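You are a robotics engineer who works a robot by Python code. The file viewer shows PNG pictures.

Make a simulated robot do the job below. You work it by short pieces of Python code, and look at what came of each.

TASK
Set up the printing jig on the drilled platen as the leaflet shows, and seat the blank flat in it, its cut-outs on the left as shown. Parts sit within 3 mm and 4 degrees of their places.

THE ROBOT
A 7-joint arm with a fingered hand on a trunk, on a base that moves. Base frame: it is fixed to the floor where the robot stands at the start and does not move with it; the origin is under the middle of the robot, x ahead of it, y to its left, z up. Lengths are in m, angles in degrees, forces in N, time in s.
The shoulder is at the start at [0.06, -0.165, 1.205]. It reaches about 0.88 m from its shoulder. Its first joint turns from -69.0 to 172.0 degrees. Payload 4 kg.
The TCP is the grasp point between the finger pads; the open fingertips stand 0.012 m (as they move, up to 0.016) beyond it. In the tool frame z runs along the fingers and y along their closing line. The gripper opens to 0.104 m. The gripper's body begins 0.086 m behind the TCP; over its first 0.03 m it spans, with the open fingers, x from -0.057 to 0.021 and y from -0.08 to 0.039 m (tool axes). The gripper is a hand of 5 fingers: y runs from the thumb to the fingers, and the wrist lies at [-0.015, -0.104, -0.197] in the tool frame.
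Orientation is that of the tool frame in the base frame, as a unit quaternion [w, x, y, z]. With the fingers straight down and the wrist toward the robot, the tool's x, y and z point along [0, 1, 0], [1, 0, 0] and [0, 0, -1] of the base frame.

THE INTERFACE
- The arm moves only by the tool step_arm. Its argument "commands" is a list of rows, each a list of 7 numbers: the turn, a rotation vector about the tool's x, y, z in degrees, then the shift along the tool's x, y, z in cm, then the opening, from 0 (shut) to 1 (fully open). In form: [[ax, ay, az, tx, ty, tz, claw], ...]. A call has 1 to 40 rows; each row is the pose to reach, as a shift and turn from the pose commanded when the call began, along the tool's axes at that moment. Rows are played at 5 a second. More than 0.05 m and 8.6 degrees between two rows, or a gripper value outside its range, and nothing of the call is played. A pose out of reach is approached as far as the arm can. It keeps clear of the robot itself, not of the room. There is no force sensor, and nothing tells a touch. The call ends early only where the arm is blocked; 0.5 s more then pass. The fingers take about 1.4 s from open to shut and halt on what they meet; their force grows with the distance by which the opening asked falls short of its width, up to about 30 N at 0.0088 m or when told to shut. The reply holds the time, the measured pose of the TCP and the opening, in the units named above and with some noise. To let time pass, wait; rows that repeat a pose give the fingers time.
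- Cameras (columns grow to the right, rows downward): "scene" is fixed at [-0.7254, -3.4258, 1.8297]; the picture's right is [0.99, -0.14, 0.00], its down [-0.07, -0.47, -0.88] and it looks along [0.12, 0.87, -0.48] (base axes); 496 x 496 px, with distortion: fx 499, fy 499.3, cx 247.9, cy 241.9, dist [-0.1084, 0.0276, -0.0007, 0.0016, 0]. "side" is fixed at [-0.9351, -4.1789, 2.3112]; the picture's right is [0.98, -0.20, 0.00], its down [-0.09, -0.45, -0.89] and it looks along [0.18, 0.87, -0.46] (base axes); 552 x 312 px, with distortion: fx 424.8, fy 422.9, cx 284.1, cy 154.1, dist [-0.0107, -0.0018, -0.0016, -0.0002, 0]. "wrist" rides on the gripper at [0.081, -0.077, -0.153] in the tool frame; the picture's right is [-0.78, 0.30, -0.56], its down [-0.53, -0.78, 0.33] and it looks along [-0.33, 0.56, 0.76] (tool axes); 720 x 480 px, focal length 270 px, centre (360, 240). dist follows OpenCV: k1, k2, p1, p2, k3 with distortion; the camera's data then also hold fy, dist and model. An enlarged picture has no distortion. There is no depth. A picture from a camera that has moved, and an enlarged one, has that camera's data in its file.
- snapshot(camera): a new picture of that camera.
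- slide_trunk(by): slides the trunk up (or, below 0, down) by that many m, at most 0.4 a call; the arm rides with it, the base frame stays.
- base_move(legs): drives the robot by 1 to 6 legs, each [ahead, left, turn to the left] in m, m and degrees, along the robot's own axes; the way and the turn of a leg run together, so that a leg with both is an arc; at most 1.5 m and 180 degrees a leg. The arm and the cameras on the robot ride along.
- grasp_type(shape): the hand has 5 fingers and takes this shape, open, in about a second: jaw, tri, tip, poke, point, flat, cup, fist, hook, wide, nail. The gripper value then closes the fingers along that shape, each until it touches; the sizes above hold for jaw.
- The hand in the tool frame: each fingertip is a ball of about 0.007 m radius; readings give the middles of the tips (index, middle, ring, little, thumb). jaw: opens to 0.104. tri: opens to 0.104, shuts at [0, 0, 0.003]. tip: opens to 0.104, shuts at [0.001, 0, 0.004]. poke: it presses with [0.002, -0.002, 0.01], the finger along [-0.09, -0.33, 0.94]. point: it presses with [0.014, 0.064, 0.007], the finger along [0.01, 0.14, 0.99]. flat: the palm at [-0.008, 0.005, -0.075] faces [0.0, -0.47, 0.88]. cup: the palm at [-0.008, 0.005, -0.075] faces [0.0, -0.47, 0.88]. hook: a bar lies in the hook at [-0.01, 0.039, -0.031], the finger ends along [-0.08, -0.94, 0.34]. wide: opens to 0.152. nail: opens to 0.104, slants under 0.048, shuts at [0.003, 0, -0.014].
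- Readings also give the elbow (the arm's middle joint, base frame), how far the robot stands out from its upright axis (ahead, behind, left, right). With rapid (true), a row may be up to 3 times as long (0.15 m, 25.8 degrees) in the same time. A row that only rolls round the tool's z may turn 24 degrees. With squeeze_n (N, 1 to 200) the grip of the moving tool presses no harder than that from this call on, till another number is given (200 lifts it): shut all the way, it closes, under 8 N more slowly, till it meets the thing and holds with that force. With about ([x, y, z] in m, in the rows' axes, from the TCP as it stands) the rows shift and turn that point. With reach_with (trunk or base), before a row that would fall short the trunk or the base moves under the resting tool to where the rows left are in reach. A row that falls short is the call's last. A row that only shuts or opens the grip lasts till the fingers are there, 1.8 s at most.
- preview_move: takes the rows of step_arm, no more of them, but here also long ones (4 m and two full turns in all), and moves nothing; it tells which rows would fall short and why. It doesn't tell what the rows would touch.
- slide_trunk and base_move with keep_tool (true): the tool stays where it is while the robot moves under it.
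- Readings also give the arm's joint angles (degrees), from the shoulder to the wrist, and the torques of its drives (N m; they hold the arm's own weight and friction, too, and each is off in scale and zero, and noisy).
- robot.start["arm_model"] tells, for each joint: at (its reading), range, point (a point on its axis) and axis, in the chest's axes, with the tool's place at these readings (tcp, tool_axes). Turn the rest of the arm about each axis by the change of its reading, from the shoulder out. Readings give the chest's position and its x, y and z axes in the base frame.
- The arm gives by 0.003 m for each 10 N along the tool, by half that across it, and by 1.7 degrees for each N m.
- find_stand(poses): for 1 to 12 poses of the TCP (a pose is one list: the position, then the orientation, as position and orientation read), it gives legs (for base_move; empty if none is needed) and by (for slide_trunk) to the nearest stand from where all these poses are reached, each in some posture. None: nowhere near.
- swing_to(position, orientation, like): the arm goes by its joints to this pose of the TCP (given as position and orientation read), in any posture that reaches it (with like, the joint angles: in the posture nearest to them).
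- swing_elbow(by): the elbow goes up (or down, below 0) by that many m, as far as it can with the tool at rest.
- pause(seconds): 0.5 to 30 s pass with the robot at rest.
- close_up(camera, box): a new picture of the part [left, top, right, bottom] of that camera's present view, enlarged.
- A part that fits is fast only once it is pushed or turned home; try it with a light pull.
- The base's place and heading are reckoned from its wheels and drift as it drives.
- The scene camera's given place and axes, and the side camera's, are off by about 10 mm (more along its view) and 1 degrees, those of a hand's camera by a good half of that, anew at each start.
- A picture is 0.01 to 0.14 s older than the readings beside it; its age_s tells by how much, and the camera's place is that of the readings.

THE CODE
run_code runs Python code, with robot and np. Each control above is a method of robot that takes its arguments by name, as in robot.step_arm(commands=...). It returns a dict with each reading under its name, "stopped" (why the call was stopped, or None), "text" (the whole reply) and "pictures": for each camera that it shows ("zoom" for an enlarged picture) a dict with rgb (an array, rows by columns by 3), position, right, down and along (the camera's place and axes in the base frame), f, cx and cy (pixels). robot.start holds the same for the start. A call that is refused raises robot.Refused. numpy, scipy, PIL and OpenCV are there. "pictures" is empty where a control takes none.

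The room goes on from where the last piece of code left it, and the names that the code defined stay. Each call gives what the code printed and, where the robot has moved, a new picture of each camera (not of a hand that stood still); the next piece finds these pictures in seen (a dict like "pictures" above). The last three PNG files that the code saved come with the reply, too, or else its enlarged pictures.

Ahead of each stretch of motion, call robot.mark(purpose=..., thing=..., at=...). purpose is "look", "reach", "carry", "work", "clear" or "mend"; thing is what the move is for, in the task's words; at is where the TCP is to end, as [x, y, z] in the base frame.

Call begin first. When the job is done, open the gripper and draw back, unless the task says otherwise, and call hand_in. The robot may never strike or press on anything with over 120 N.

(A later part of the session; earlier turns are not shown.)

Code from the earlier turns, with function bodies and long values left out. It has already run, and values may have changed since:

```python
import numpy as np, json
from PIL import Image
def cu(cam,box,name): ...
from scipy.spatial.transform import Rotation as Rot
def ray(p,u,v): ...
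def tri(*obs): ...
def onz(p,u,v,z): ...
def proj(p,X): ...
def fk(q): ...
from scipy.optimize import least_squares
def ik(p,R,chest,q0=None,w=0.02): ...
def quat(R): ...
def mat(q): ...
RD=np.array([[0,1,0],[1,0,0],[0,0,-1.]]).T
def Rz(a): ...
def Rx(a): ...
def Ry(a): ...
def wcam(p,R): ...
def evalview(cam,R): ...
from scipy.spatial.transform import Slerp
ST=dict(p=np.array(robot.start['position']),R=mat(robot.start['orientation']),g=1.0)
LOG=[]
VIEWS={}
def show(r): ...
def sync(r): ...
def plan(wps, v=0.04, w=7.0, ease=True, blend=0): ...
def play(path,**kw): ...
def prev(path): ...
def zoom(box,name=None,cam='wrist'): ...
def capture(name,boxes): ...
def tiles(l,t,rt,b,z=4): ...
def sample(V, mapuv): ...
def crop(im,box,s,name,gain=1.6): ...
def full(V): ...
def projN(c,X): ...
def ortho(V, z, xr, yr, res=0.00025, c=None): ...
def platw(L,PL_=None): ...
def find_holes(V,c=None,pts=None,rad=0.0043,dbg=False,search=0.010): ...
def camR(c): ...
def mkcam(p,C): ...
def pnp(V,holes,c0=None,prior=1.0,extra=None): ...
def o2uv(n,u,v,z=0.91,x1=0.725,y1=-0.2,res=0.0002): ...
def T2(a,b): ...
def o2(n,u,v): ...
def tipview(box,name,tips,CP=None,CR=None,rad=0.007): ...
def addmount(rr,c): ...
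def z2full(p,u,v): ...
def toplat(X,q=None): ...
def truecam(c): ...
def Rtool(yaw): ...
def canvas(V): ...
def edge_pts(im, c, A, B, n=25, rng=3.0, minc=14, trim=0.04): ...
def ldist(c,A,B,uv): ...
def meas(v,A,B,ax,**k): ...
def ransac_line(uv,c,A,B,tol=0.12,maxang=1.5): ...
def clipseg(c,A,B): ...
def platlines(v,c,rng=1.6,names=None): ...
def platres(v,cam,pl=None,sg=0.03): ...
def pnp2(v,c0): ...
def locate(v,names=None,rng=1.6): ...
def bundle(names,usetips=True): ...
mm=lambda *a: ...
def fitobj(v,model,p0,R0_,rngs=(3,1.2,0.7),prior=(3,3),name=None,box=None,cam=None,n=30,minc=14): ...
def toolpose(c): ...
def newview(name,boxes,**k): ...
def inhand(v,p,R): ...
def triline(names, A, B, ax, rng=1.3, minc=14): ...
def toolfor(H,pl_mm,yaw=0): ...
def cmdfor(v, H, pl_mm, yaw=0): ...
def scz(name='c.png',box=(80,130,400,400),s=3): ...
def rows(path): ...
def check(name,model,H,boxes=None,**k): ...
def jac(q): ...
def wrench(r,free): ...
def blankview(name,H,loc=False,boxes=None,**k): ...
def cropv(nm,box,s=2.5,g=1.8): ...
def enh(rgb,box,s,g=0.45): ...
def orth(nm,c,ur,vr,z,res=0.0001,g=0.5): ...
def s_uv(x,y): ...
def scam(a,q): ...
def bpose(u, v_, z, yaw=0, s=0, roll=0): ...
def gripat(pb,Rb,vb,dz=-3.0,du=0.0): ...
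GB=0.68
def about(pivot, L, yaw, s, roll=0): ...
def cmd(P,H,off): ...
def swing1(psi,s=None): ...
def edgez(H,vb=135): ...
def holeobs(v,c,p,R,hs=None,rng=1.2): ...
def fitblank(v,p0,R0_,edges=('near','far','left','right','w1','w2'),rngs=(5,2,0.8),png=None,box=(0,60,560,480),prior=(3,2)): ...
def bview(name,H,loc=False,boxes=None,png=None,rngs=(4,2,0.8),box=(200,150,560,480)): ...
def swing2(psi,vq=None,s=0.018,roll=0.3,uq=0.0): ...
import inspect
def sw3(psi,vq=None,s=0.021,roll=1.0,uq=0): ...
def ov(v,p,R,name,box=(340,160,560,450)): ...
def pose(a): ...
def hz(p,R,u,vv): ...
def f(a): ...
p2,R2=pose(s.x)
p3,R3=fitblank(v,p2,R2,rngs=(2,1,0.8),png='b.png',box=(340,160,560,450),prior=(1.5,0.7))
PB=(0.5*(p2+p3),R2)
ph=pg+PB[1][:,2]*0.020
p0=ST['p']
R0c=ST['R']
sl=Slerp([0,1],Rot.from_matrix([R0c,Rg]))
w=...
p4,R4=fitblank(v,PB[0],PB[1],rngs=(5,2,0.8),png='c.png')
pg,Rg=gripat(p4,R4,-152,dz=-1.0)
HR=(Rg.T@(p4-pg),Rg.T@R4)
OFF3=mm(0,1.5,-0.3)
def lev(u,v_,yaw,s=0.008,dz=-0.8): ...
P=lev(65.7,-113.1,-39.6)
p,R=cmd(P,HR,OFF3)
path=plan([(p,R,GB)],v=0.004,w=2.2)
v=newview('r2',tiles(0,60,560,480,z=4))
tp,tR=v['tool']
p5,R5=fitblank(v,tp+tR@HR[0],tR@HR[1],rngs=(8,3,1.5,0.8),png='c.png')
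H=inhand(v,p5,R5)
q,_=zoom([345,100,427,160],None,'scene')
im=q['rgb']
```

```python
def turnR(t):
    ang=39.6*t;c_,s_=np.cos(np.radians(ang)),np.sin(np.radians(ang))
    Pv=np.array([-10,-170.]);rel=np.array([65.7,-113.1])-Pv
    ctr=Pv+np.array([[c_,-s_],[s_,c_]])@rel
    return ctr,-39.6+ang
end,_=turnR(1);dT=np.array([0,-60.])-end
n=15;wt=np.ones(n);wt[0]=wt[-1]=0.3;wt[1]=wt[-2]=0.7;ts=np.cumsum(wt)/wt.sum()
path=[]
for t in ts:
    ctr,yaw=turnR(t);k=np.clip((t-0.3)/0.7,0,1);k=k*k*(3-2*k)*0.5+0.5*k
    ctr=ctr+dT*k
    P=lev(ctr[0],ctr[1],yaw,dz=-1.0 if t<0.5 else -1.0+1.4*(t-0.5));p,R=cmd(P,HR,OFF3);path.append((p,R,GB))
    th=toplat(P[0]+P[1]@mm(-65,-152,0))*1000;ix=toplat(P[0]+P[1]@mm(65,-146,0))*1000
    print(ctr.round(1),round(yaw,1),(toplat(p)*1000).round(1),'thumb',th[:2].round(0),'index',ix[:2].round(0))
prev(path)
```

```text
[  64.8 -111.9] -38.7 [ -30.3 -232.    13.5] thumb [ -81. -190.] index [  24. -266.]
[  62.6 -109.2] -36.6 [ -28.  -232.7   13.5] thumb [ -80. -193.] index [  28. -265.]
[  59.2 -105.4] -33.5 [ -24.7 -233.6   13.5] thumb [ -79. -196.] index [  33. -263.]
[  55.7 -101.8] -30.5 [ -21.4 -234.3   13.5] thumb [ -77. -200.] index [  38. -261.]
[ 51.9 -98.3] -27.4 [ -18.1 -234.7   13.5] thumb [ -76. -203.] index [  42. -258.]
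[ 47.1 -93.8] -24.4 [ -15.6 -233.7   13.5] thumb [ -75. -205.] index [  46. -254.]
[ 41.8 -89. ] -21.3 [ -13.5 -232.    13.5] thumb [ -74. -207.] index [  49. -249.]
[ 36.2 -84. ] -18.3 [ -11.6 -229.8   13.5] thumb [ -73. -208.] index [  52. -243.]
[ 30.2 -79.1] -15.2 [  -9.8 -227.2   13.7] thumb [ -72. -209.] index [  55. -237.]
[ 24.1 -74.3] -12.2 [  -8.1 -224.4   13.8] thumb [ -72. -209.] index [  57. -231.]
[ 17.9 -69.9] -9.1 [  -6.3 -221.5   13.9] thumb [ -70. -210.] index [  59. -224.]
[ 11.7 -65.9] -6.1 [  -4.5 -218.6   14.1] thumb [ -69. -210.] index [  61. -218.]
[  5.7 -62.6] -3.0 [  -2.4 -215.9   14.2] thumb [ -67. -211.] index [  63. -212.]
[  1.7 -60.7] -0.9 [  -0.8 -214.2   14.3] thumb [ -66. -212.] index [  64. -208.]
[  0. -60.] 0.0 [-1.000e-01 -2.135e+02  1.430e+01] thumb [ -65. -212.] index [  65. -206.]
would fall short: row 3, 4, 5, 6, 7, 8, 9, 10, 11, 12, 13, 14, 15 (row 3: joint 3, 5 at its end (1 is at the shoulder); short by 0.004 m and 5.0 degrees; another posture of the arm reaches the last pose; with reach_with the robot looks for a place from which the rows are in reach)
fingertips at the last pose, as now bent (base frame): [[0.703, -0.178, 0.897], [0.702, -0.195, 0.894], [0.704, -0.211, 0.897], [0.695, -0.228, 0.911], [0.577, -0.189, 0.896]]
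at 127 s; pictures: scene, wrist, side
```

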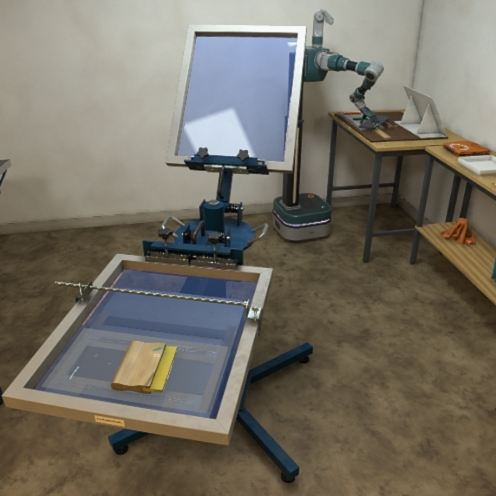

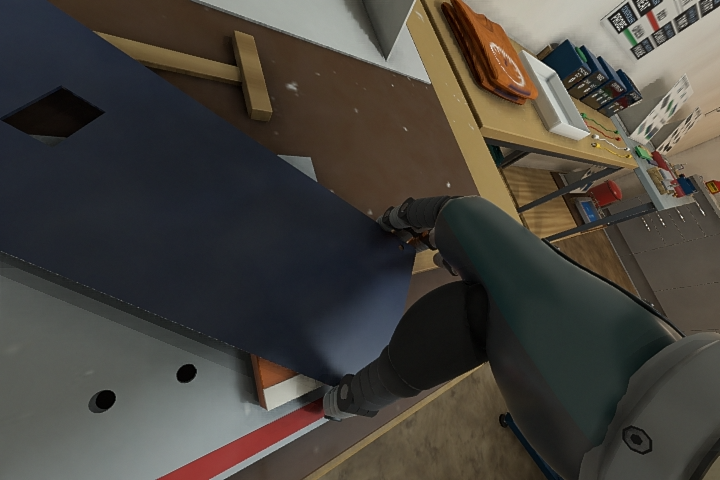

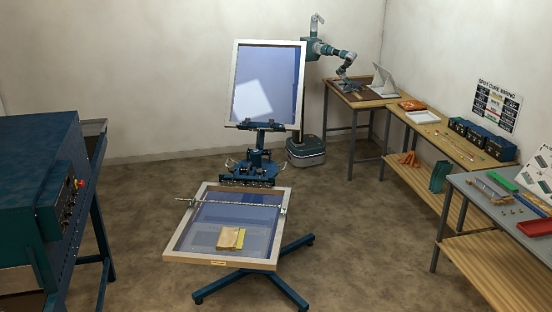

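```python
AM=robot.start['arm_model'];print(AM)
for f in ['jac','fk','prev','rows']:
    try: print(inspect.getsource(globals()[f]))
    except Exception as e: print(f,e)
print({k:v for k,v in LOG[-1].items() if k not in('pictures','text')})
for r_ in LOG: print(r_['clock'],(toplat(np.array(r_['position']))*1000).round(0),r_['joint angles'],r_['robot x, y, heading'],r_['chest position'][2])
```

```text
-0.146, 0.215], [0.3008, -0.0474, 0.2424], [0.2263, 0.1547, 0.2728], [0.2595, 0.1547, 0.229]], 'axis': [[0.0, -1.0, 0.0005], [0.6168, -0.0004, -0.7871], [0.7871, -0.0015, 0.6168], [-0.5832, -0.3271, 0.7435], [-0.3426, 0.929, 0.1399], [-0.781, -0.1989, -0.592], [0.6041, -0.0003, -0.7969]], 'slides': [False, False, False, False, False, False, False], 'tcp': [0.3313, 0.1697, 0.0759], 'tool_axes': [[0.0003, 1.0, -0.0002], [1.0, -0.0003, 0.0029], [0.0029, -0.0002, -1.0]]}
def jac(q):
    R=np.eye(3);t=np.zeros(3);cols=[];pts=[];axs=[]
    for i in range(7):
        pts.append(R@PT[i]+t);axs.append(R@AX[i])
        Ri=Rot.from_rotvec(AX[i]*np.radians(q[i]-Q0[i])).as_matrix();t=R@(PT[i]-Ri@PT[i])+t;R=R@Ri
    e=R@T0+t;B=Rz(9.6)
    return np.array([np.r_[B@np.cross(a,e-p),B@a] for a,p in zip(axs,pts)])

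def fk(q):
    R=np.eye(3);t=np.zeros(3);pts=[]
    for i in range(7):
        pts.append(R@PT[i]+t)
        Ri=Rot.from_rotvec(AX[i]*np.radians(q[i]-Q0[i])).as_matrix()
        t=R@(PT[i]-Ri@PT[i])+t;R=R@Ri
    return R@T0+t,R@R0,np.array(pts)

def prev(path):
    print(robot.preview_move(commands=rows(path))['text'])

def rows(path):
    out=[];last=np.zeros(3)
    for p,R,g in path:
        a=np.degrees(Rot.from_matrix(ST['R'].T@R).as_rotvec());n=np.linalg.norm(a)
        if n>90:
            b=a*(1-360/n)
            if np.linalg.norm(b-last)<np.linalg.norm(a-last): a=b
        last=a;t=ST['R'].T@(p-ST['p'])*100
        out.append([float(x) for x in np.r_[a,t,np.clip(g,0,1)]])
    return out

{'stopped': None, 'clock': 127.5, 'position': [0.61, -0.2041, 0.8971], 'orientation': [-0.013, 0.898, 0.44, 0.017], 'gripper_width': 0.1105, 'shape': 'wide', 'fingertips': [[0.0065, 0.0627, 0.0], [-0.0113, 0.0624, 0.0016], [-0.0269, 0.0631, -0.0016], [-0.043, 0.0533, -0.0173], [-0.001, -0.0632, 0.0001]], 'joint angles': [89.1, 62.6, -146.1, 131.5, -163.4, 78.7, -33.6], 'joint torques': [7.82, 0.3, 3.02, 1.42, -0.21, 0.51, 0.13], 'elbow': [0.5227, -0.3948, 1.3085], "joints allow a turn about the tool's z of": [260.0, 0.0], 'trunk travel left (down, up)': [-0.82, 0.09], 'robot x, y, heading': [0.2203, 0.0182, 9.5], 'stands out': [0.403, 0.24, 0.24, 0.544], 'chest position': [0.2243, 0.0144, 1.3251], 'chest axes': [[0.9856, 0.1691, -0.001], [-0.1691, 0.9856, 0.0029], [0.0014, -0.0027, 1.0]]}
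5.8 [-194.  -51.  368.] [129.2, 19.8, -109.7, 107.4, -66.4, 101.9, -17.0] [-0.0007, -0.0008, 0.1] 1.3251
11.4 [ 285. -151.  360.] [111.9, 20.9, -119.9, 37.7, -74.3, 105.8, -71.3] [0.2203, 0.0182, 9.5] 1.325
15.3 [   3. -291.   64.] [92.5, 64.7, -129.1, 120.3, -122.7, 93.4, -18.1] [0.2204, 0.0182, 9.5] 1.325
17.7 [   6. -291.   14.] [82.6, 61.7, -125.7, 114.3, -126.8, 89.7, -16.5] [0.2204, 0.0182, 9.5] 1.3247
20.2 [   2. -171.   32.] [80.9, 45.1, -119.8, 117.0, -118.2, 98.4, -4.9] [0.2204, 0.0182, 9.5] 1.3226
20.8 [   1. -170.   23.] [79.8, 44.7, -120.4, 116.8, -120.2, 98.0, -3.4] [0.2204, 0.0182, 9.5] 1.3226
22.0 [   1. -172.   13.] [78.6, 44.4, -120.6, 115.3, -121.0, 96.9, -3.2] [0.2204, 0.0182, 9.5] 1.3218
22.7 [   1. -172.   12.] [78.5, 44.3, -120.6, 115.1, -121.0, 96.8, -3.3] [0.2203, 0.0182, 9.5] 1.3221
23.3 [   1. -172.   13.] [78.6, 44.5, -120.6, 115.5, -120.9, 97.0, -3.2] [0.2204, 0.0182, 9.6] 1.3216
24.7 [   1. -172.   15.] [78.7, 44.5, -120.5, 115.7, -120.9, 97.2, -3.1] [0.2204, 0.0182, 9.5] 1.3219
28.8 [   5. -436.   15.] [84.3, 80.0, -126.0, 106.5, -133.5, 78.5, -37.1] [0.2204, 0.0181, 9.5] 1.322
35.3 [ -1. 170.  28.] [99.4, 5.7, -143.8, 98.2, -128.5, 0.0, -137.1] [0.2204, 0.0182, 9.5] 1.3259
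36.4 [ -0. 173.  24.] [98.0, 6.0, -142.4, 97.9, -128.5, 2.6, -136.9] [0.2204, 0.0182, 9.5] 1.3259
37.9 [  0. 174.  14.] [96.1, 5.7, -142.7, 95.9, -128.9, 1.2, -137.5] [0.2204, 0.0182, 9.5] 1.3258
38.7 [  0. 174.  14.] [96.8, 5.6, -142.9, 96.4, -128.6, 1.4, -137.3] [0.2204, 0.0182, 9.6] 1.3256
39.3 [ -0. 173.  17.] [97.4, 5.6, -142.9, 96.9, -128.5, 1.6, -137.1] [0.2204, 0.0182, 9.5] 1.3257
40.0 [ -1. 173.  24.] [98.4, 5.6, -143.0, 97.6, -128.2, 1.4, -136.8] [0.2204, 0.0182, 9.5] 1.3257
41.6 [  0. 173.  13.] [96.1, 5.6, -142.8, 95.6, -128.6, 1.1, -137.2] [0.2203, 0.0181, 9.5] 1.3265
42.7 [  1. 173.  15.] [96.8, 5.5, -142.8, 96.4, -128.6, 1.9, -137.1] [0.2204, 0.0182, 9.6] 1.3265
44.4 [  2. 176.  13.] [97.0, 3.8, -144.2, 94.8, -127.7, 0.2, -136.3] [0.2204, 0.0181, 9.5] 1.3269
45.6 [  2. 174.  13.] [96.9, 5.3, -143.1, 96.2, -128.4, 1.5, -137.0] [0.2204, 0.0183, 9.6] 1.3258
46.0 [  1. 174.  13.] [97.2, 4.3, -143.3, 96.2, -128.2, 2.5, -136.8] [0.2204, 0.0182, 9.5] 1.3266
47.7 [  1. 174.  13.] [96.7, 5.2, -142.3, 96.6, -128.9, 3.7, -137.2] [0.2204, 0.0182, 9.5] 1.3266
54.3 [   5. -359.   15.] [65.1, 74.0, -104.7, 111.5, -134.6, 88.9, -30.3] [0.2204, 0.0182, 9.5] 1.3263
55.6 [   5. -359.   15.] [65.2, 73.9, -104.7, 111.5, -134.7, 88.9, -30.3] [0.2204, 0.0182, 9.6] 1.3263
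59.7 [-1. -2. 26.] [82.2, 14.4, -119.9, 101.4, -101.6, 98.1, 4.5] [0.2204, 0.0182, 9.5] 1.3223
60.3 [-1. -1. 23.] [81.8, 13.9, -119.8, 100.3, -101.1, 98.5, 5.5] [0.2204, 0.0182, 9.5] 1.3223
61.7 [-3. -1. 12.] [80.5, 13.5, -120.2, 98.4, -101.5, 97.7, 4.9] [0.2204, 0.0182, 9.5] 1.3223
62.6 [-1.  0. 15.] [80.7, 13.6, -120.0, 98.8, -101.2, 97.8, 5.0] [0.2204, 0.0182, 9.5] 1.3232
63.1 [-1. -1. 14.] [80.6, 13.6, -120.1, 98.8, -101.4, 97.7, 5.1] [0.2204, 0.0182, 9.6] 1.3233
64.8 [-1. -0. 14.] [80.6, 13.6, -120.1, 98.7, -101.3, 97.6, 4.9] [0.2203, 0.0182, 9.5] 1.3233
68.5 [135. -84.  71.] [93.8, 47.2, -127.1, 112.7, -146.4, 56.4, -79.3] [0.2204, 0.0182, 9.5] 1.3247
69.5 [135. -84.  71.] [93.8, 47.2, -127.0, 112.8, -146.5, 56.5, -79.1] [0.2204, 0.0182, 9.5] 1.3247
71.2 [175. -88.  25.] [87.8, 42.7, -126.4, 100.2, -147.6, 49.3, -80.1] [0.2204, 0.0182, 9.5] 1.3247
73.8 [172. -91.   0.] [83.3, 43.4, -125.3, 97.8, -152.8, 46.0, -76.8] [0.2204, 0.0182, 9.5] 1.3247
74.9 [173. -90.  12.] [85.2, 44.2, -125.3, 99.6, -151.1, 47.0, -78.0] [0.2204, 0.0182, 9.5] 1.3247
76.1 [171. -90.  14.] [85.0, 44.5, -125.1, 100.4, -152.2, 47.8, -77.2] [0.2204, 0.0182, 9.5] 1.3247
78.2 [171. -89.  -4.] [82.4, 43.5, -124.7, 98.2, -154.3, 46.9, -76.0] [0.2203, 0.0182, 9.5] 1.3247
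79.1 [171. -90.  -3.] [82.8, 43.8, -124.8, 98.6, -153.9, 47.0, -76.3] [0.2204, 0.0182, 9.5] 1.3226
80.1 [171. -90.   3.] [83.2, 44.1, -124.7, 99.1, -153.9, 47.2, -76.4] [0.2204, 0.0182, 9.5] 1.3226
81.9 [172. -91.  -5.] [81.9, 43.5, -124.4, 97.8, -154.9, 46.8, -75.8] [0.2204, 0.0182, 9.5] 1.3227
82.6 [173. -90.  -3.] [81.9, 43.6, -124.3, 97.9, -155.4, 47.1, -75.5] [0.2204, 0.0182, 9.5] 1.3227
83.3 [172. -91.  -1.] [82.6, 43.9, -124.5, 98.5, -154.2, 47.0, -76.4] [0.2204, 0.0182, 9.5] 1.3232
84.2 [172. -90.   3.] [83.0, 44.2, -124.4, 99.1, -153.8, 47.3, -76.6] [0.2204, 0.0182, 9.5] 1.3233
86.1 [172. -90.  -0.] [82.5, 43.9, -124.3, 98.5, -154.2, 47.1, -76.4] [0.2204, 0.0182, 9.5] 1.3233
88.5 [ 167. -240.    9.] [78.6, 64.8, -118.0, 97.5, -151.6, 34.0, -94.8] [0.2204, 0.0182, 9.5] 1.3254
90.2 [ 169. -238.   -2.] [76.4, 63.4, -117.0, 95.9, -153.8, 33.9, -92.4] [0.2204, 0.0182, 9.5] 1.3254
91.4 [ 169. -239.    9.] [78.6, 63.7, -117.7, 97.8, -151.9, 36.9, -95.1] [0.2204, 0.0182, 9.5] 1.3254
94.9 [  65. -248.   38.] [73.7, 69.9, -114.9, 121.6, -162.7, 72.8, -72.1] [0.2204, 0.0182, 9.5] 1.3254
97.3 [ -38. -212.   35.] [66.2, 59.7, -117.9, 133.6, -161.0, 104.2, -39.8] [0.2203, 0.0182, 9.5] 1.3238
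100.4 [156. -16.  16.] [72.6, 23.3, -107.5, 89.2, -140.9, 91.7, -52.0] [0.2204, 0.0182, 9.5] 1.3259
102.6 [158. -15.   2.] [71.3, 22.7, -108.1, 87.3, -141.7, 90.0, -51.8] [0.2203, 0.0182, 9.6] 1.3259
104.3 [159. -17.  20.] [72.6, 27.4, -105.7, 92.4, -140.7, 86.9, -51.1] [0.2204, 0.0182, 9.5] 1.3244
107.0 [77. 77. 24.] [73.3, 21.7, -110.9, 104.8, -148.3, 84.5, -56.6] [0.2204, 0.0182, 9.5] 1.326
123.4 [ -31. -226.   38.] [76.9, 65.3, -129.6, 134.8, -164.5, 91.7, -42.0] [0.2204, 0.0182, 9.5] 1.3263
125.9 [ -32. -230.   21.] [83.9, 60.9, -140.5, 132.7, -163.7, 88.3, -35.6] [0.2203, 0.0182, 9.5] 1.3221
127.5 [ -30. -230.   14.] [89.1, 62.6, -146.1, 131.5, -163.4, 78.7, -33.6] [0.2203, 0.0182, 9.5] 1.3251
at 127 s; pictures: none, as the robot has not moved
```

```python
RNG=np.array(AM['range'],float);print(RNG)
rr=LOG[-1];qc=np.array(rr['joint angles']);CP=np.array(rr['chest position']);CA=np.array(rr['chest axes']).T
pf,Rf,_=fk(qc);print((CP+CA@pf-np.array(rr['position']))*1000,np.degrees(Rot.from_matrix((CA@Rf).T@mat(rr['orientation'])).as_rotvec()))
def ik(p,R,q0,cp,ca,marg=3,wq=0.01):
    pl=ca.T@(p-cp);Rl=ca.T@R
    def f(q):
        a,b,_=fk(q);return np.r_[(a-pl)*1000,np.degrees(Rot.from_matrix(Rl.T@b).as_rotvec())*3,(q-q0)*wq]
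    lo,hi=RNG[:,0]+marg,RNG[:,1]-marg
    s=least_squares(f,np.clip(q0,lo+1e-3,hi-1e-3),bounds=(lo,hi));return s.x,np.linalg.norm(s.fun[:6])
pathT=list(path)
def trial(dx=0,dy=0,dz=0,dh=0,show_=False):
    q=qc.copy();worst=0;out=[]
    for k in (0.5,1):
        q,e=ik(ST['p'],ST['R'],q,CP+Rz(9.5)@np.array([dx,dy,dz])*k,Rz(dh*k)@CA);worst=max(worst,e)
    out.append(q)
    for p,R,g in pathT[2::3]:
        q,e=ik(p,R,q,CP+Rz(9.5)@np.array([dx,dy,dz]),Rz(dh)@CA);worst=max(worst,e);out.append(q)
    print((dx,dy,dz,dh),'worst',round(worst,1),out[0].round(0),out[-1].round(0))
    return out
for a in [(0,0,0),(0,0,0.08),(0,0,-0.1),(-0.05,0,0),(-0.1,0,0),(-0.15,0,0),(0,-0.1,0),(0,0.1,0),(0,0,0,-15),(0,0,0,15)]: trial(*a)
```

```text
[[ -66.  170.]
 [ -23.  147.]
 [-147.  147.]
 [   2.  144.]
 [-164.  164.]
 [-115.  115.]
 [-172.  172.]]
[-1.14907392 -0.59139551  0.86014406] [ 0.06469094 -0.005157   -0.04529823]
(0, 0, 0, 0) worst 19.1 [  88.   63. -144.  131. -161.   79.  -35.] [ -25.   35.    5.  127. -160.   63. -152.]
(0, 0, 0.08, 0) worst 30.8 [  78.   51. -144.  117. -161.   74.  -26.] [ -24.   21.    8.  114. -161.   54. -169.]
(0, 0, -0.1, 0) worst 13.3 [  82.   79. -116.  141. -150.   87.  -58.] [  29.   90.  -61.  138. -154.   54.  -99.]
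(-0.05, 0, 0, 0) worst 9.0 [  90.   59. -142.  125. -158.   74.  -37.] [ -10.   56.  -17.  120. -159.   58. -129.]
(-0.1, 0, 0, 0) worst 0.2 [  92.   55. -140.  117. -152.   70.  -40.] [  72.   69. -113.  112. -160.   44.  -89.]
(-0.15, 0, 0, 0) worst 0.0 [  92.   50. -138.  108. -146.   65.  -45.] [  97.   54. -144.  103. -160.   34.  -70.]
(0, -0.1, 0, 0) worst 21.7 [  80.   43. -135.  132. -154.   93.  -23.] [  59.   63. -103.  129. -161.   66.  -85.]
(0, 0.1, 0, 0) worst 11.7 [  35.   87.  -82.  124. -161.   63.  -64.] [ -36.   55.   13.  117. -144.   46. -148.]
(0, 0, 0, -15) worst 10.9 [  88.   44. -140.  126. -158.   77.  -37.] [  12.   55.  -45.  121. -160.   59. -128.]
(0, 0, 0, 15) worst 28.9 [  87.   84. -144.  134. -161.   79.  -39.] [  98.  105. -144.  128. -161.   41.  -98.]
at 127 s; pictures: none, as the robot has not moved
```

```python
def emu(pth,dx,dy=0):
    d=-Rz(9.5)@np.array([dx,dy,0]);n=6
    pre=[(ST['p']+d*k/n,ST['R'],GB) for k in range(1,n+1)]
    return pre+[(p+d,R,g) for p,R,g in pth]
Pl=bpose(0,-60,15,0);pl,Rl=gripat(*Pl,135,dz=-2)
Pe=bpose(0,0,14,0);pe,Re=gripat(*Pe,135,dz=-2)
pT,RT,_=pathT[-1]
extra=[(pT+mm(0,0,25),RT,.8)]+[(pT+(pl-pT)*k+mm(0,0,25),Rl,.8) for k in(.25,.5,.75,1)]+[(pl,Rl,.8),(pe,Re,.8),(pe+mm(0,0,50),Re,.8),(pe+mm(-40,-40,150),Re,.8)]
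for dx,dy in [(-0.12,0),(-0.15,0),(-0.18,0),(-0.21,0)]:
    t=robot.preview_move(commands=rows(emu(pathT+extra,dx,dy)));print(dx,dy,t['text'].split('fingertips')[0]);trial(dx,dy)
print(t.keys())
```

```text
-0.12 0 every row is in reach

(-0.12, 0, 0, 0) worst 0.0 [  92.   53. -139.  114. -149.   68.  -42.] [  90.   62. -135.  108. -161.   39.  -78.]
-0.15 0 every row is in reach

(-0.15, 0, 0, 0) worst 0.0 [  92.   50. -138.  108. -146.   65.  -45.] [  97.   54. -144.  103. -160.   34.  -70.]
-0.18 0 every row is in reach

(-0.18, 0, 0, 0) worst 0.0 [  92.   48. -136.  102. -142.   62.  -48.] [  97.   50. -144.   97. -155.   31.  -72.]
-0.21 0 every row is in reach

(-0.21, 0, 0, 0) worst 0.0 [  91.   45. -135.   96. -139.   60.  -51.] [  95.   46. -142.   91. -150.   28.  -76.]
dict_keys(['stopped', 'text', 'every row is in reach', 'fingertips at the last pose, as now bent (base frame)', 'pictures'])
at 127 s; pictures: scene, wrist, side
```

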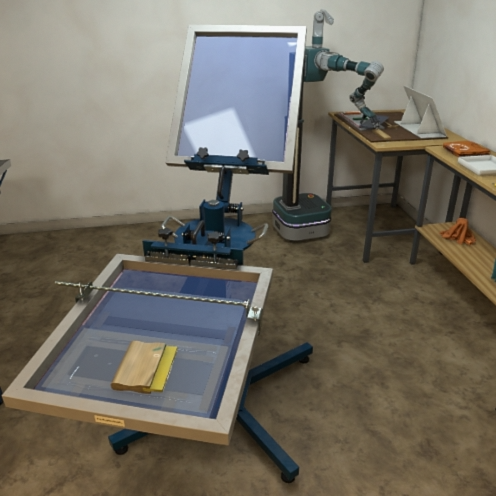

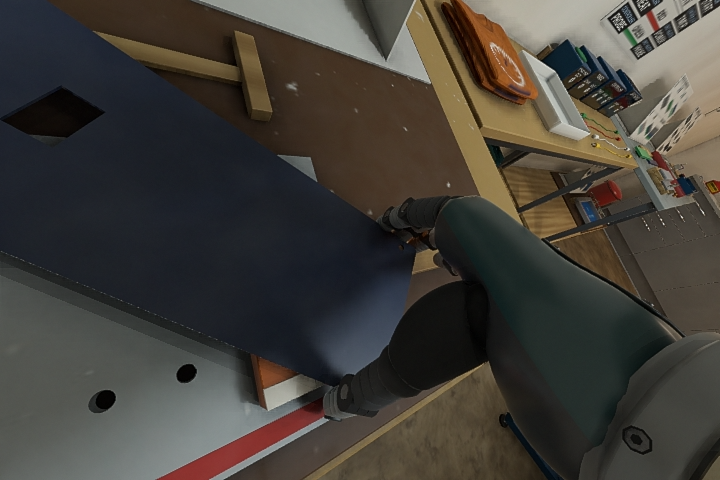

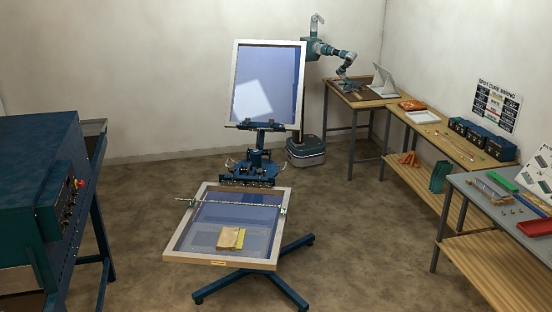

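```python
robot.mark(purpose='carry',thing='blank',at=[float(x) for x in pathT[-1][0]])
r=robot.base_move(legs=[[-0.15,0,0]],keep_tool=True);LOG.append(r);show(r);print(r['text'][:300])
print('err mm',((np.array(r['position'])-ST['p'])*1000).round(1),'deg',np.degrees(Rot.from_matrix(mat(r['orientation'])@ST['R'].T).as_rotvec()).round(2))
HR2=H
v=newview('r3',tiles(0,60,560,480,z=4))
tp,tR=v['tool']
p5,R5=fitblank(v,tp+tR@HR2[0],tR@HR2[1],rngs=(8,3,1.5,0.8),png='c.png');v['blank']=(p5,R5)
H=inhand(v,p5,R5);print(Rot.from_matrix(RD@H[1]).as_euler('ZYX',degrees=True).round(2),edgez(H,-152))
print([round(hz(p5,R5,*q),1) for q in [(68,-154),(-60,-175),(68,-190),(-68,-190),(54,-14),(54,14)]])
```

```text
{'stopped': None, 'clock': 128.1, 'position': [0.6101, -0.2041, 0.8971], 'orientation': [-0.012, 0.898, 0.44, 0.017], 'gripper_width': 0.1102, 'joint angles': [89.2, 62.6, -146.1, 131.5, -163.5, 78.7, -33.6], 'joint torques': [7.41, 0.49, 2.81, 1.67, -0.38, 0.53, 0.11], 'elbow': [0.5227, -0.3948, 1.3085], 'robot x, y, heading': [0.2204, 0.0182, 9.5], 'chest position': [0.2242, 0.0145, 1.3251]}
clock: 128.1
position: [0.6101, -0.2041, 0.8971]
orientation: [-0.012, 0.898, 0.44, 0.017]
gripper_width: 0.1102
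shape: wide
fingertips: [[0.0064, 0.0627, 0.0004], [-0.0113, 0.0624, 0.0016], [-0.0269, 0.0631, -0.0016], [-0.0429, 0.0536, -0.0184], [-0.001, -0.0632, 0.0001]]
joint angles: [89.2, 62.6,
err mm [1.1 1.4 0.3] deg [-0.16  0.61 -0.21]
pnp holes [14, 15] lines {} 
 shift [-0.87  0.89 -0.53  0.05  0.05  0.09] sd [0.84 0.84 0.16 0.28 0.29 0.04] cost 0.3
pnp holes [14, 15] lines {'far': (11, 0.01), 'near': (25, 0.02), 'right': (5, -0.01), 's1': (28, 0.01), 's2': (25, -0.04)} 
 shift [-1.17  1.14 -0.48 -0.03 -0.05  0.09] sd [0.08 0.1  0.04 0.03 0.03 0.01] cost 1.2
tool by camera - commanded mm [0.7  2.18 0.78] deg [-0.07  0.66 -0.18]
fit {'near': (56, -0.0), 'far': (84, -0.0), 'w1': (40, -0.0), 'w2': (39, 0.0)} {} sd [0.1  0.07 0.13 0.07 0.09 0.03]
 centre [  65.6  -113.13   15.54] zyx [-39.09   0.09   0.07] 
 left end [179.09  26.58  15.78] right end [ -47.89 -252.85   15.31]
 in tool mm [150.84  -0.67   5.23]
[ 0.71 -0.36 -2.32] (array([ -1.7, -56.3,  -1.4]), array([-11.3,  58.8,  -2.5]))
[np.float64(15.5), np.float64(15.5), np.float64(15.4), np.float64(15.4), np.float64(15.7), np.float64(15.8)]
at 128 s; pictures: scene, wrist, side, c.png
```

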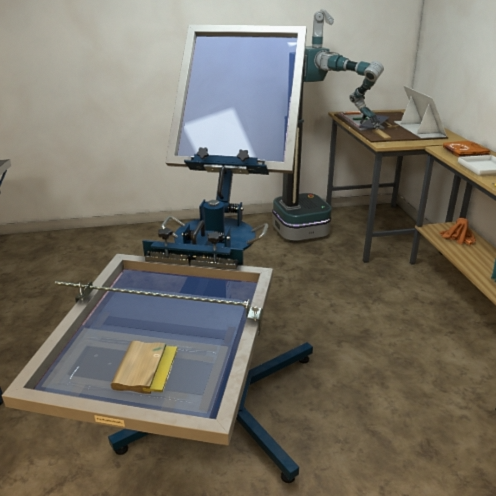

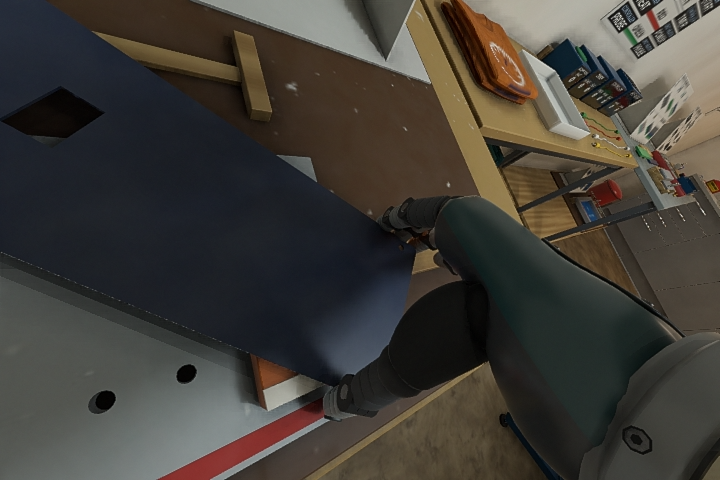

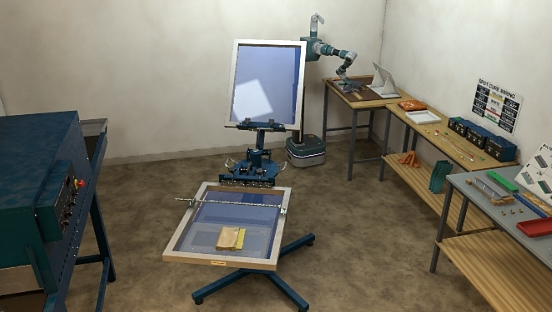

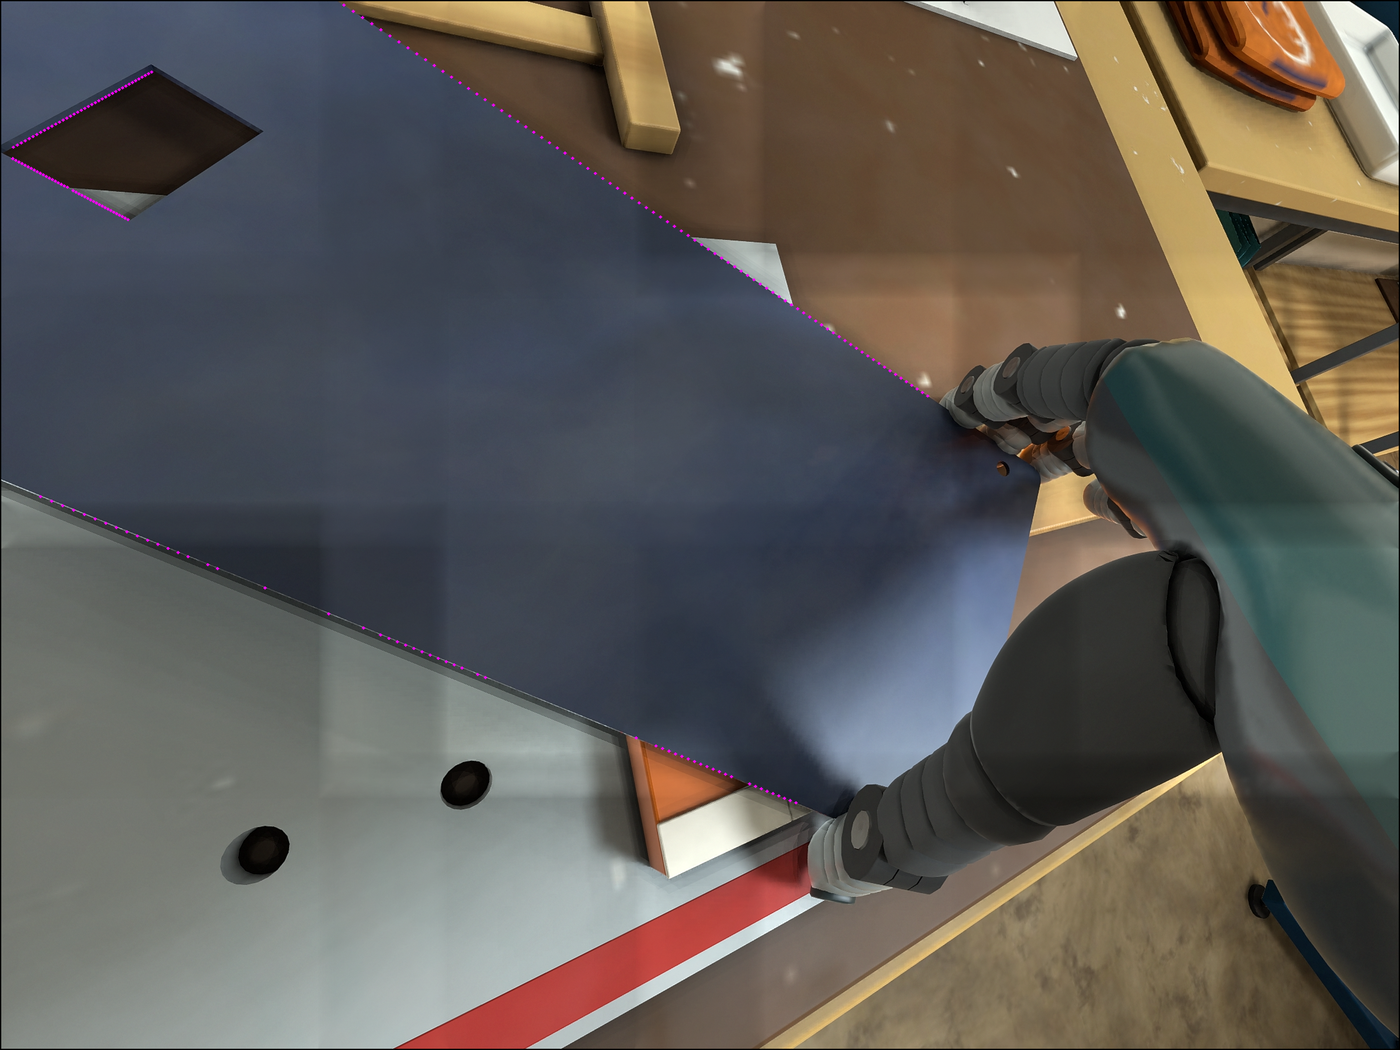

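```python
print(r['text']);print(LOG[-2]['text'][-600:])
for k in (0.01,0.02,0.05):
    print(k,robot.preview_move(commands=rows([(ST['p']+Rz(9.5)@np.array([k,0,0]),ST['R'],GB)]))['text'].split('fingertips')[0])
```

```text
clock: 128.1
position: [0.6101, -0.2041, 0.8971]
orientation: [-0.012, 0.898, 0.44, 0.017]
gripper_width: 0.1102
shape: wide
fingertips: [[0.0064, 0.0627, 0.0004], [-0.0113, 0.0624, 0.0016], [-0.0269, 0.0631, -0.0016], [-0.0429, 0.0536, -0.0184], [-0.001, -0.0632, 0.0001]]
joint angles: [89.2, 62.6, -146.1, 131.5, -163.5, 78.7, -33.6]
joint torques: [7.41, 0.49, 2.81, 1.67, -0.38, 0.53, 0.11]
elbow: [0.5227, -0.3948, 1.3085]
trunk travel left (down, up): [-0.82, 0.09]
robot x, y, heading: [0.2204, 0.0182, 9.5]
stands out: [0.403, 0.24, 0.24, 0.544]
chest position: [0.2242, 0.0145, 1.3251]
chest axes: [[0.9856, 0.1693, -0.0009], [-0.1693, 0.9856, 0.0028], [0.0014, -0.0026, 1.0]]
cut short: leg 1
 [[0.0065, 0.0627, 0.0], [-0.0113, 0.0624, 0.0016], [-0.0269, 0.0631, -0.0016], [-0.043, 0.0533, -0.0173], [-0.001, -0.0632, 0.0001]]
joint angles: [89.1, 62.6, -146.1, 131.5, -163.4, 78.7, -33.6]
joint torques: [7.82, 0.3, 3.02, 1.42, -0.21, 0.51, 0.13]
elbow: [0.5227, -0.3948, 1.3085]
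joints allow a turn about the tool's z of: [260.0, 0.0]
trunk travel left (down, up): [-0.82, 0.09]
robot x, y, heading: [0.2203, 0.0182, 9.5]
stands out: [0.403, 0.24, 0.24, 0.544]
chest position: [0.2243, 0.0144, 1.3251]
chest axes: [[0.9856, 0.1691, -0.001], [-0.1691, 0.9856, 0.0029], [0.0014, -0.0027, 1.0]]
0.01 every row is in reach

0.02 every row is in reach

0.05 every row is in reach
at 128 s; pictures: scene, wrist, side
```

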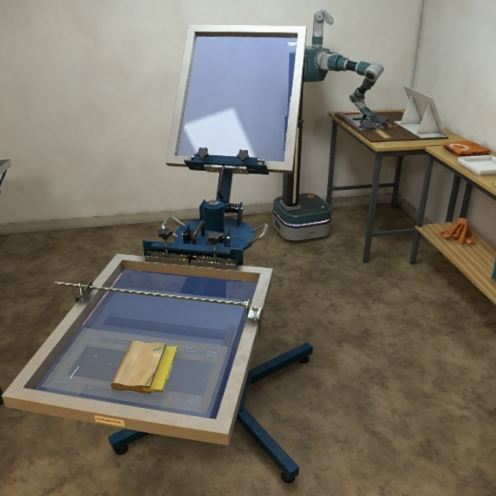

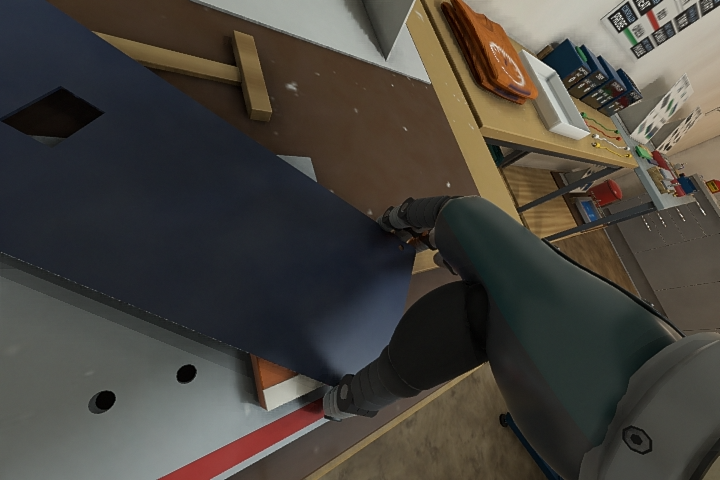

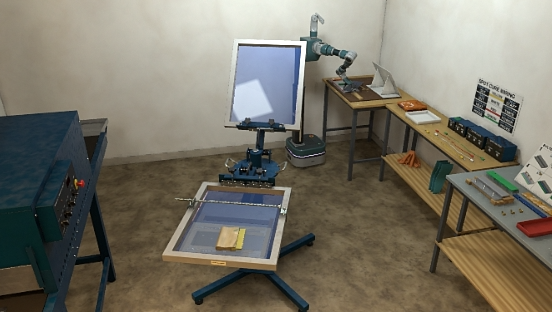

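```python
qc=np.array(LOG[-1]['joint angles'])
pf,Rf,_=fk(qc)
def ikfix(pl,Rl,q0,j,val):
    def f(q):
        a,b,_=fk(q);return np.r_[(a-pl)*1000,np.degrees(Rot.from_matrix(Rl.T@b).as_rotvec())*3,(q[j]-val)]
    s=least_squares(f,q0);return s.x,np.linalg.norm(s.fun)
q=qc.copy()
for val in np.arange(-146,-20,10):
    q,e=ikfix(pf,Rf,q,2,val);print(q.round(1),round(e,2),(CP+CA@fk(q)[2][3]).round(3))
print()
for nm,dp,dr in [('+u10',[10,0,0],0),('+v10',[0,10,0],0),('-v10',[0,-10,0],0),('yaw+2',[0,0,0],2),('z+10',[0,0,10],0)]:
    q,e=ikfix(pf+CA.T@mm(*dp),CA.T@Rz(dr)@CA@Rf,qc,2,qc[2]);print(nm,(q-qc).round(1))
print()
for i in (2,5,8,11,14):
    p,R,_=pathT[i];q=qc.copy();out=[]
    for val in np.arange(-146,40,20):
        q,e=ikfix(CA.T@(p-CP),CA.T@R,q,2,val);out.append((int(val),round(q[4]),round(float((CP+CA@fk(q)[2][3])[2]),2)))
    print(i,out)
```

```text
[  89.1   62.7 -146.   131.5 -163.5   78.7  -33.7] 0.0 [ 0.523 -0.402  1.305]
[  81.2   66.8 -136.   131.5 -164.7   80.3  -39.2] 0.0 [ 0.501 -0.416  1.287]
[  72.8   69.6 -126.   131.5 -165.6   81.4  -43.5] 0.0 [ 0.484 -0.425  1.273]
[  64.1   71.3 -116.   131.5 -166.5   82.3  -47. ] 0.0 [ 0.47  -0.431  1.261]
[  55.2   72.4 -106.   131.5 -167.3   83.   -50.1] 0.0 [ 0.458 -0.435  1.25 ]
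[  46.2   72.9  -96.   131.5 -168.1   83.6  -52.9] 0.0 [ 0.446 -0.438  1.24 ]
[  37.2   72.9  -86.   131.5 -168.8   84.1  -55.7] 0.0 [ 0.435 -0.44   1.23 ]
[  28.2   72.5  -76.   131.5 -169.6   84.7  -58.5] 0.0 [ 0.423 -0.441  1.22 ]
[  19.3   71.6  -66.   131.5 -170.5   85.2  -61.5] 0.0 [ 0.411 -0.442  1.209]
[  10.5   70.   -56.   131.5 -171.6   85.7  -65. ] 0.0 [ 0.397 -0.441  1.196]
[   2.    67.5  -46.   131.5 -172.9   86.3  -69.1] 0.0 [ 0.38  -0.438  1.181]
[  -6.    63.6  -36.   131.5 -174.6   86.9  -74.4] 0.0 [ 0.359 -0.433  1.162]
[ -13.3   57.7  -26.   131.5 -177.1   87.4  -81.8] 0.0 [ 0.331 -0.42   1.136]

+u10 [ 1.1 -0.7  0.  -1.3  1.4 -1.3 -0.6]
+v10 [-0.1 -2.7  0.   0.1  1.2  1.1  2. ]
-v10 [ 0.1  2.7  0.  -0.2 -1.1 -1.2 -2. ]
yaw+2 [-0.1  1.   0.   0.1 -1.6 -1.  -2. ]
z+10 [ 1.7  1.3  0.   1.4  0.8  0.6 -1.5]

2 [(-146, -169, 1.3), (-126, -170, 1.28), (-106, -171, 1.26), (-86, -172, 1.24), (-66, -172, 1.22), (-46, -174, 1.2), (-26, -176, 1.15), (-6, -182, 1.08), (14, -190, 1.0), (34, -193, 1.02)]
5 [(-146, -173, 1.31), (-126, -173, 1.28), (-106, -173, 1.27), (-86, -173, 1.25), (-66, -173, 1.23), (-46, -174, 1.21), (-26, -174, 1.18), (-6, -176, 1.1), (14, -181, 1.01), (34, -185, 1.01)]
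8 [(-146, -177, 1.31), (-126, -175, 1.29), (-106, -175, 1.27), (-86, -174, 1.26), (-66, -174, 1.24), (-46, -173, 1.22), (-26, -172, 1.19), (-6, -171, 1.11), (14, -173, 1.01), (34, -178, 1.0)]
11 [(-146, -179, 1.31), (-126, -177, 1.29), (-106, -175, 1.27), (-86, -174, 1.26), (-66, -173, 1.25), (-46, -172, 1.23), (-26, -170, 1.2), (-6, -166, 1.12), (14, -166, 1.01), (34, -171, 1.0)]
14 [(-146, -179, 1.31), (-126, -176, 1.29), (-106, -175, 1.28), (-86, -173, 1.26), (-66, -172, 1.25), (-46, -170, 1.23), (-26, -167, 1.2), (-6, -162, 1.13), (14, -161, 1.02), (34, -167, 0.99)]
at 128 s; pictures: none, as the robot has not moved
```

```python
def sens(p,R,j3):
    q,e=ikfix(pf+CA.T@(p-ST['p']),CA.T@R@ST['R'].T@CA@Rf,qc,2,j3);return q.round(1)
for nm,R in [('x+2',ST['R']@Rx(2)),('y+2',ST['R']@Ry(2)),('z+2',ST['R']@Rz(2))]: print(nm,sens(ST['p'],R,-146.1)-qc)
print(robot.preview_move(commands=rows([(ST['p'],ST['R'],GB)]))['text'])
```

```text
x+2 [ 1.2  1.2  0.  -0.3  1.7 -2.6 -2. ]
y+2 [-0.6  1.6  0.   0.3 -2.7 -1.1  0.8]
z+2 [ 0.2 -0.9  0.  -0.2  1.7  0.8  1.9]
every row is in reach
fingertips at the last pose, as now bent (base frame): [[0.664, -0.237, 0.897], [0.652, -0.251, 0.894], [0.643, -0.264, 0.897], [0.626, -0.272, 0.913], [0.56, -0.167, 0.897]]
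at 128 s; pictures: scene, wrist, side
```

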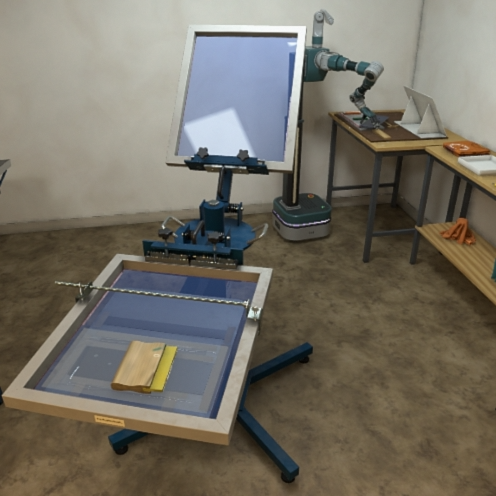

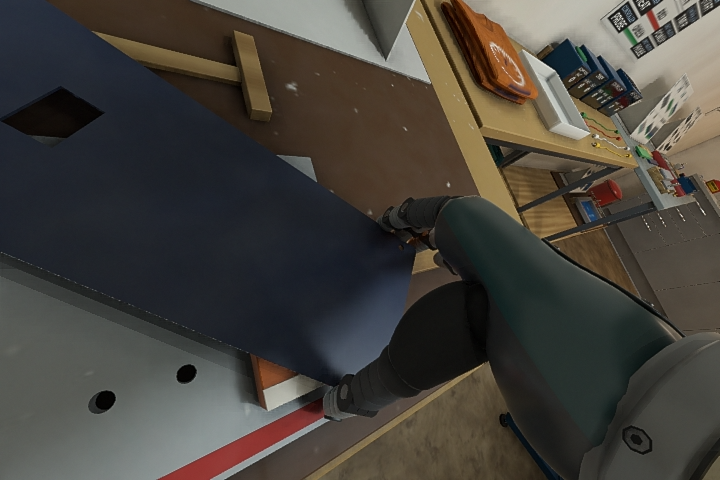

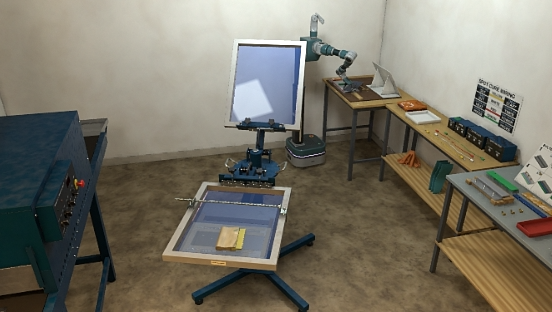

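```python
robot.mark(purpose='mend',thing='blank',at=[float(x) for x in ST['p']])
piv=mm(-14,0,-2)
Rn=ST['R']@Ry(-3);pn=ST['p']+ST['R']@piv-Rn@piv
path=plan([(pn,Rn,GB)],w=1.5,ease=False)
r=play(path)
q=np.array(r['joint angles']);print('margins',np.minimum(q-RNG[:,0],RNG[:,1]-q).round(1))
r=robot.base_move(legs=[[-0.15,0,0]],keep_tool=True);LOG.append(r);show(r);print(r['text'][-100:])
print('err mm',((np.array(r['position'])-ST['p'])*1000).round(1),'deg',np.degrees(Rot.from_matrix(mat(r['orientation'])@ST['R'].T).as_rotvec()).round(2))
```

```text
{'stopped': None, 'clock': 129.1, 'position': [0.6106, -0.2037, 0.8975], 'orientation': [-0.001, 0.897, 0.442, -0.006], 'gripper_width': 0.1093, 'joint angles': [87.6, 62.4, -142.6, 131.3, -160.0, 81.0, -37.6], 'joint torques': [8.18, 0.16, 3.25, 2.12, -0.3, 0.41, 0.08], 'elbow': [0.527, -0.399, 1.2976], 'robot x, y, heading': [0.2204, 0.0182, 9.5], 'chest position': [0.2239, 0.0145, 1.3227]}
err mm [1.6 1.8 1.4] deg [-0.08  0.58  0.04]
margins [ 82.4  84.6   4.4  12.7   4.   34.  134.4]
{'stopped': None, 'clock': 132.5, 'position': [0.6094, -0.2024, 0.8962], 'orientation': [0.0, 0.896, 0.443, -0.009], 'gripper_width': 0.1097, 'joint angles': [89.7, 50.6, -133.1, 107.1, -142.5, 68.6, -50.8], 'joint torques': [11.68, -0.43, 4.82, 0.09, -0.47, 0.21, 0.13], 'elbow': [0.429, -0.3691, 1.3085], 'robot x, y, heading': [0.0717, -0.0063, 9.9], 'chest position': [0.0765, -0.0084, 1.3245]}
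, 1.3245]
chest axes: [[0.9853, 0.1709, -0.0012], [-0.1709, 0.9853, 0.0029], [0.0017, -0.0026, 1.0]]
err mm [0.4 3.1 0.1] deg [-0.33  0.84  0.19]
at 133 s; pictures: scene, wrist, side
```

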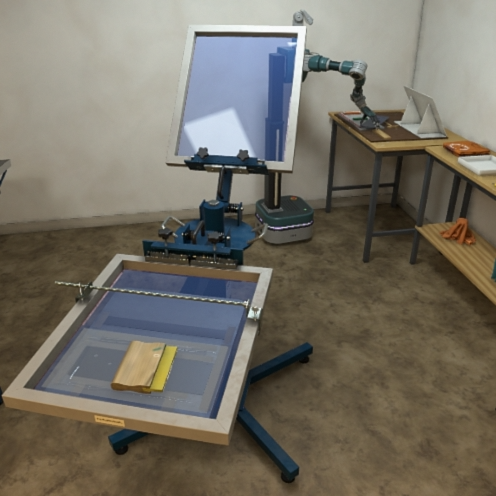

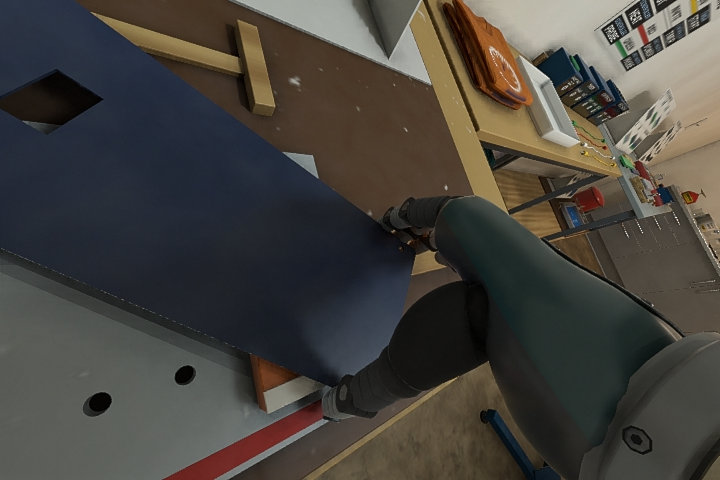

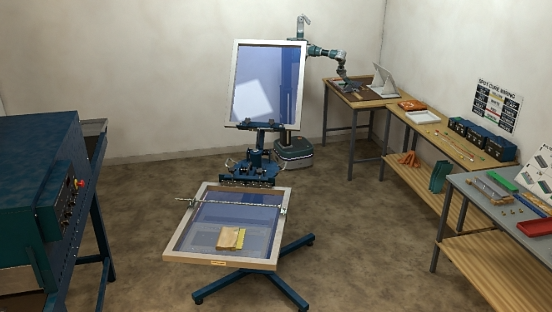

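```python
KEY='fingertips at the last pose, as now bent (base frame)'
def cmdpose():
    ft=np.array(LOG[-1]['fingertips']);rng=np.random.default_rng(0);D=[];O=[]
    for i in range(14):
        t=rng.uniform(-1,1,3)*np.array([6,6,3]);t[2]-=3
        x=robot.preview_move(commands=[[0,0,0,*map(float,t),ST['g']]])
        D.append(ft+t/100);O.append(np.array(x[KEY]))
    D=np.vstack(D);O=np.vstack(O)
    Rr=Rot.align_vectors(O-O.mean(0),D-D.mean(0))[0].as_matrix();pp=O.mean(0)-Rr@D.mean(0)
    print('resid',(O-(D@Rr.T+pp)).std()*1000,'cmd - ST',((pp-ST['p'])*1000).round(2),np.degrees(Rot.from_matrix(Rr@ST['R'].T).as_rotvec()).round(2));return pp,Rr
pp,Rr=cmdpose()
v=newview('r4',tiles(0,60,560,480,z=4))
p5,R5=fitblank(v,*VIEWS['r3']['blank'],rngs=(8,3,1.5,0.8),png='c.png');v['blank']=(p5,R5)
H=inhand(v,p5,R5);print(Rot.from_matrix(RD@H[1]).as_euler('ZYX',degrees=True).round(2),edgez(H,-152))
print([round(hz(p5,R5,*q),1) for q in [(68,-154),(-60,-175),(68,-190),(-68,-190),(54,-14),(54,14)]])
```

```text
resid 0.35937787352225914 cmd - ST [1.21 2.04 1.24] [-0.24  0.88  0.34]
pnp holes [14, 15] lines {} 
 shift [ 0.14 -0.55  0.12 -0.04 -0.01 -0.08] sd [0.79 0.81 0.12 0.28 0.28 0.04] cost 0.1
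pnp holes [14, 15] lines {'far': (10, 0.0), 'near': (25, 0.02), 's1': (28, 0.02), 's2': (25, -0.05)} 
 shift [-0.14 -0.61  0.08 -0.02 -0.11 -0.07] sd [0.1  0.11 0.05 0.04 0.03 0.02] cost 1.6
tool by camera - commanded mm [2.19 2.32 1.82] deg [-0.14  0.85  0.19]
fit {'near': (63, 0.0), 'far': (83, -0.0), 'w1': (40, -0.0), 'w2': (38, -0.0)} {} sd [0.1  0.07 0.13 0.08 0.1  0.03]
 centre [  67.38 -111.97   15.07] zyx [-39.17  -0.29  -0.3 ] 
 left end [181.07  27.57  14.12] right end [ -46.31 -251.52   16.01]
 in tool mm [152.02  -0.17  -2.36]
[ 0.24 -0.88  0.47] (array([ -0.2, -57. ,  -1. ]), array([-10.7,  58. ,  -2.7]))
[np.float64(15.4), np.float64(15.4), np.float64(15.6), np.float64(15.5), np.float64(14.3), np.float64(14.1)]
at 133 s; pictures: scene, wrist, side, c.png
```

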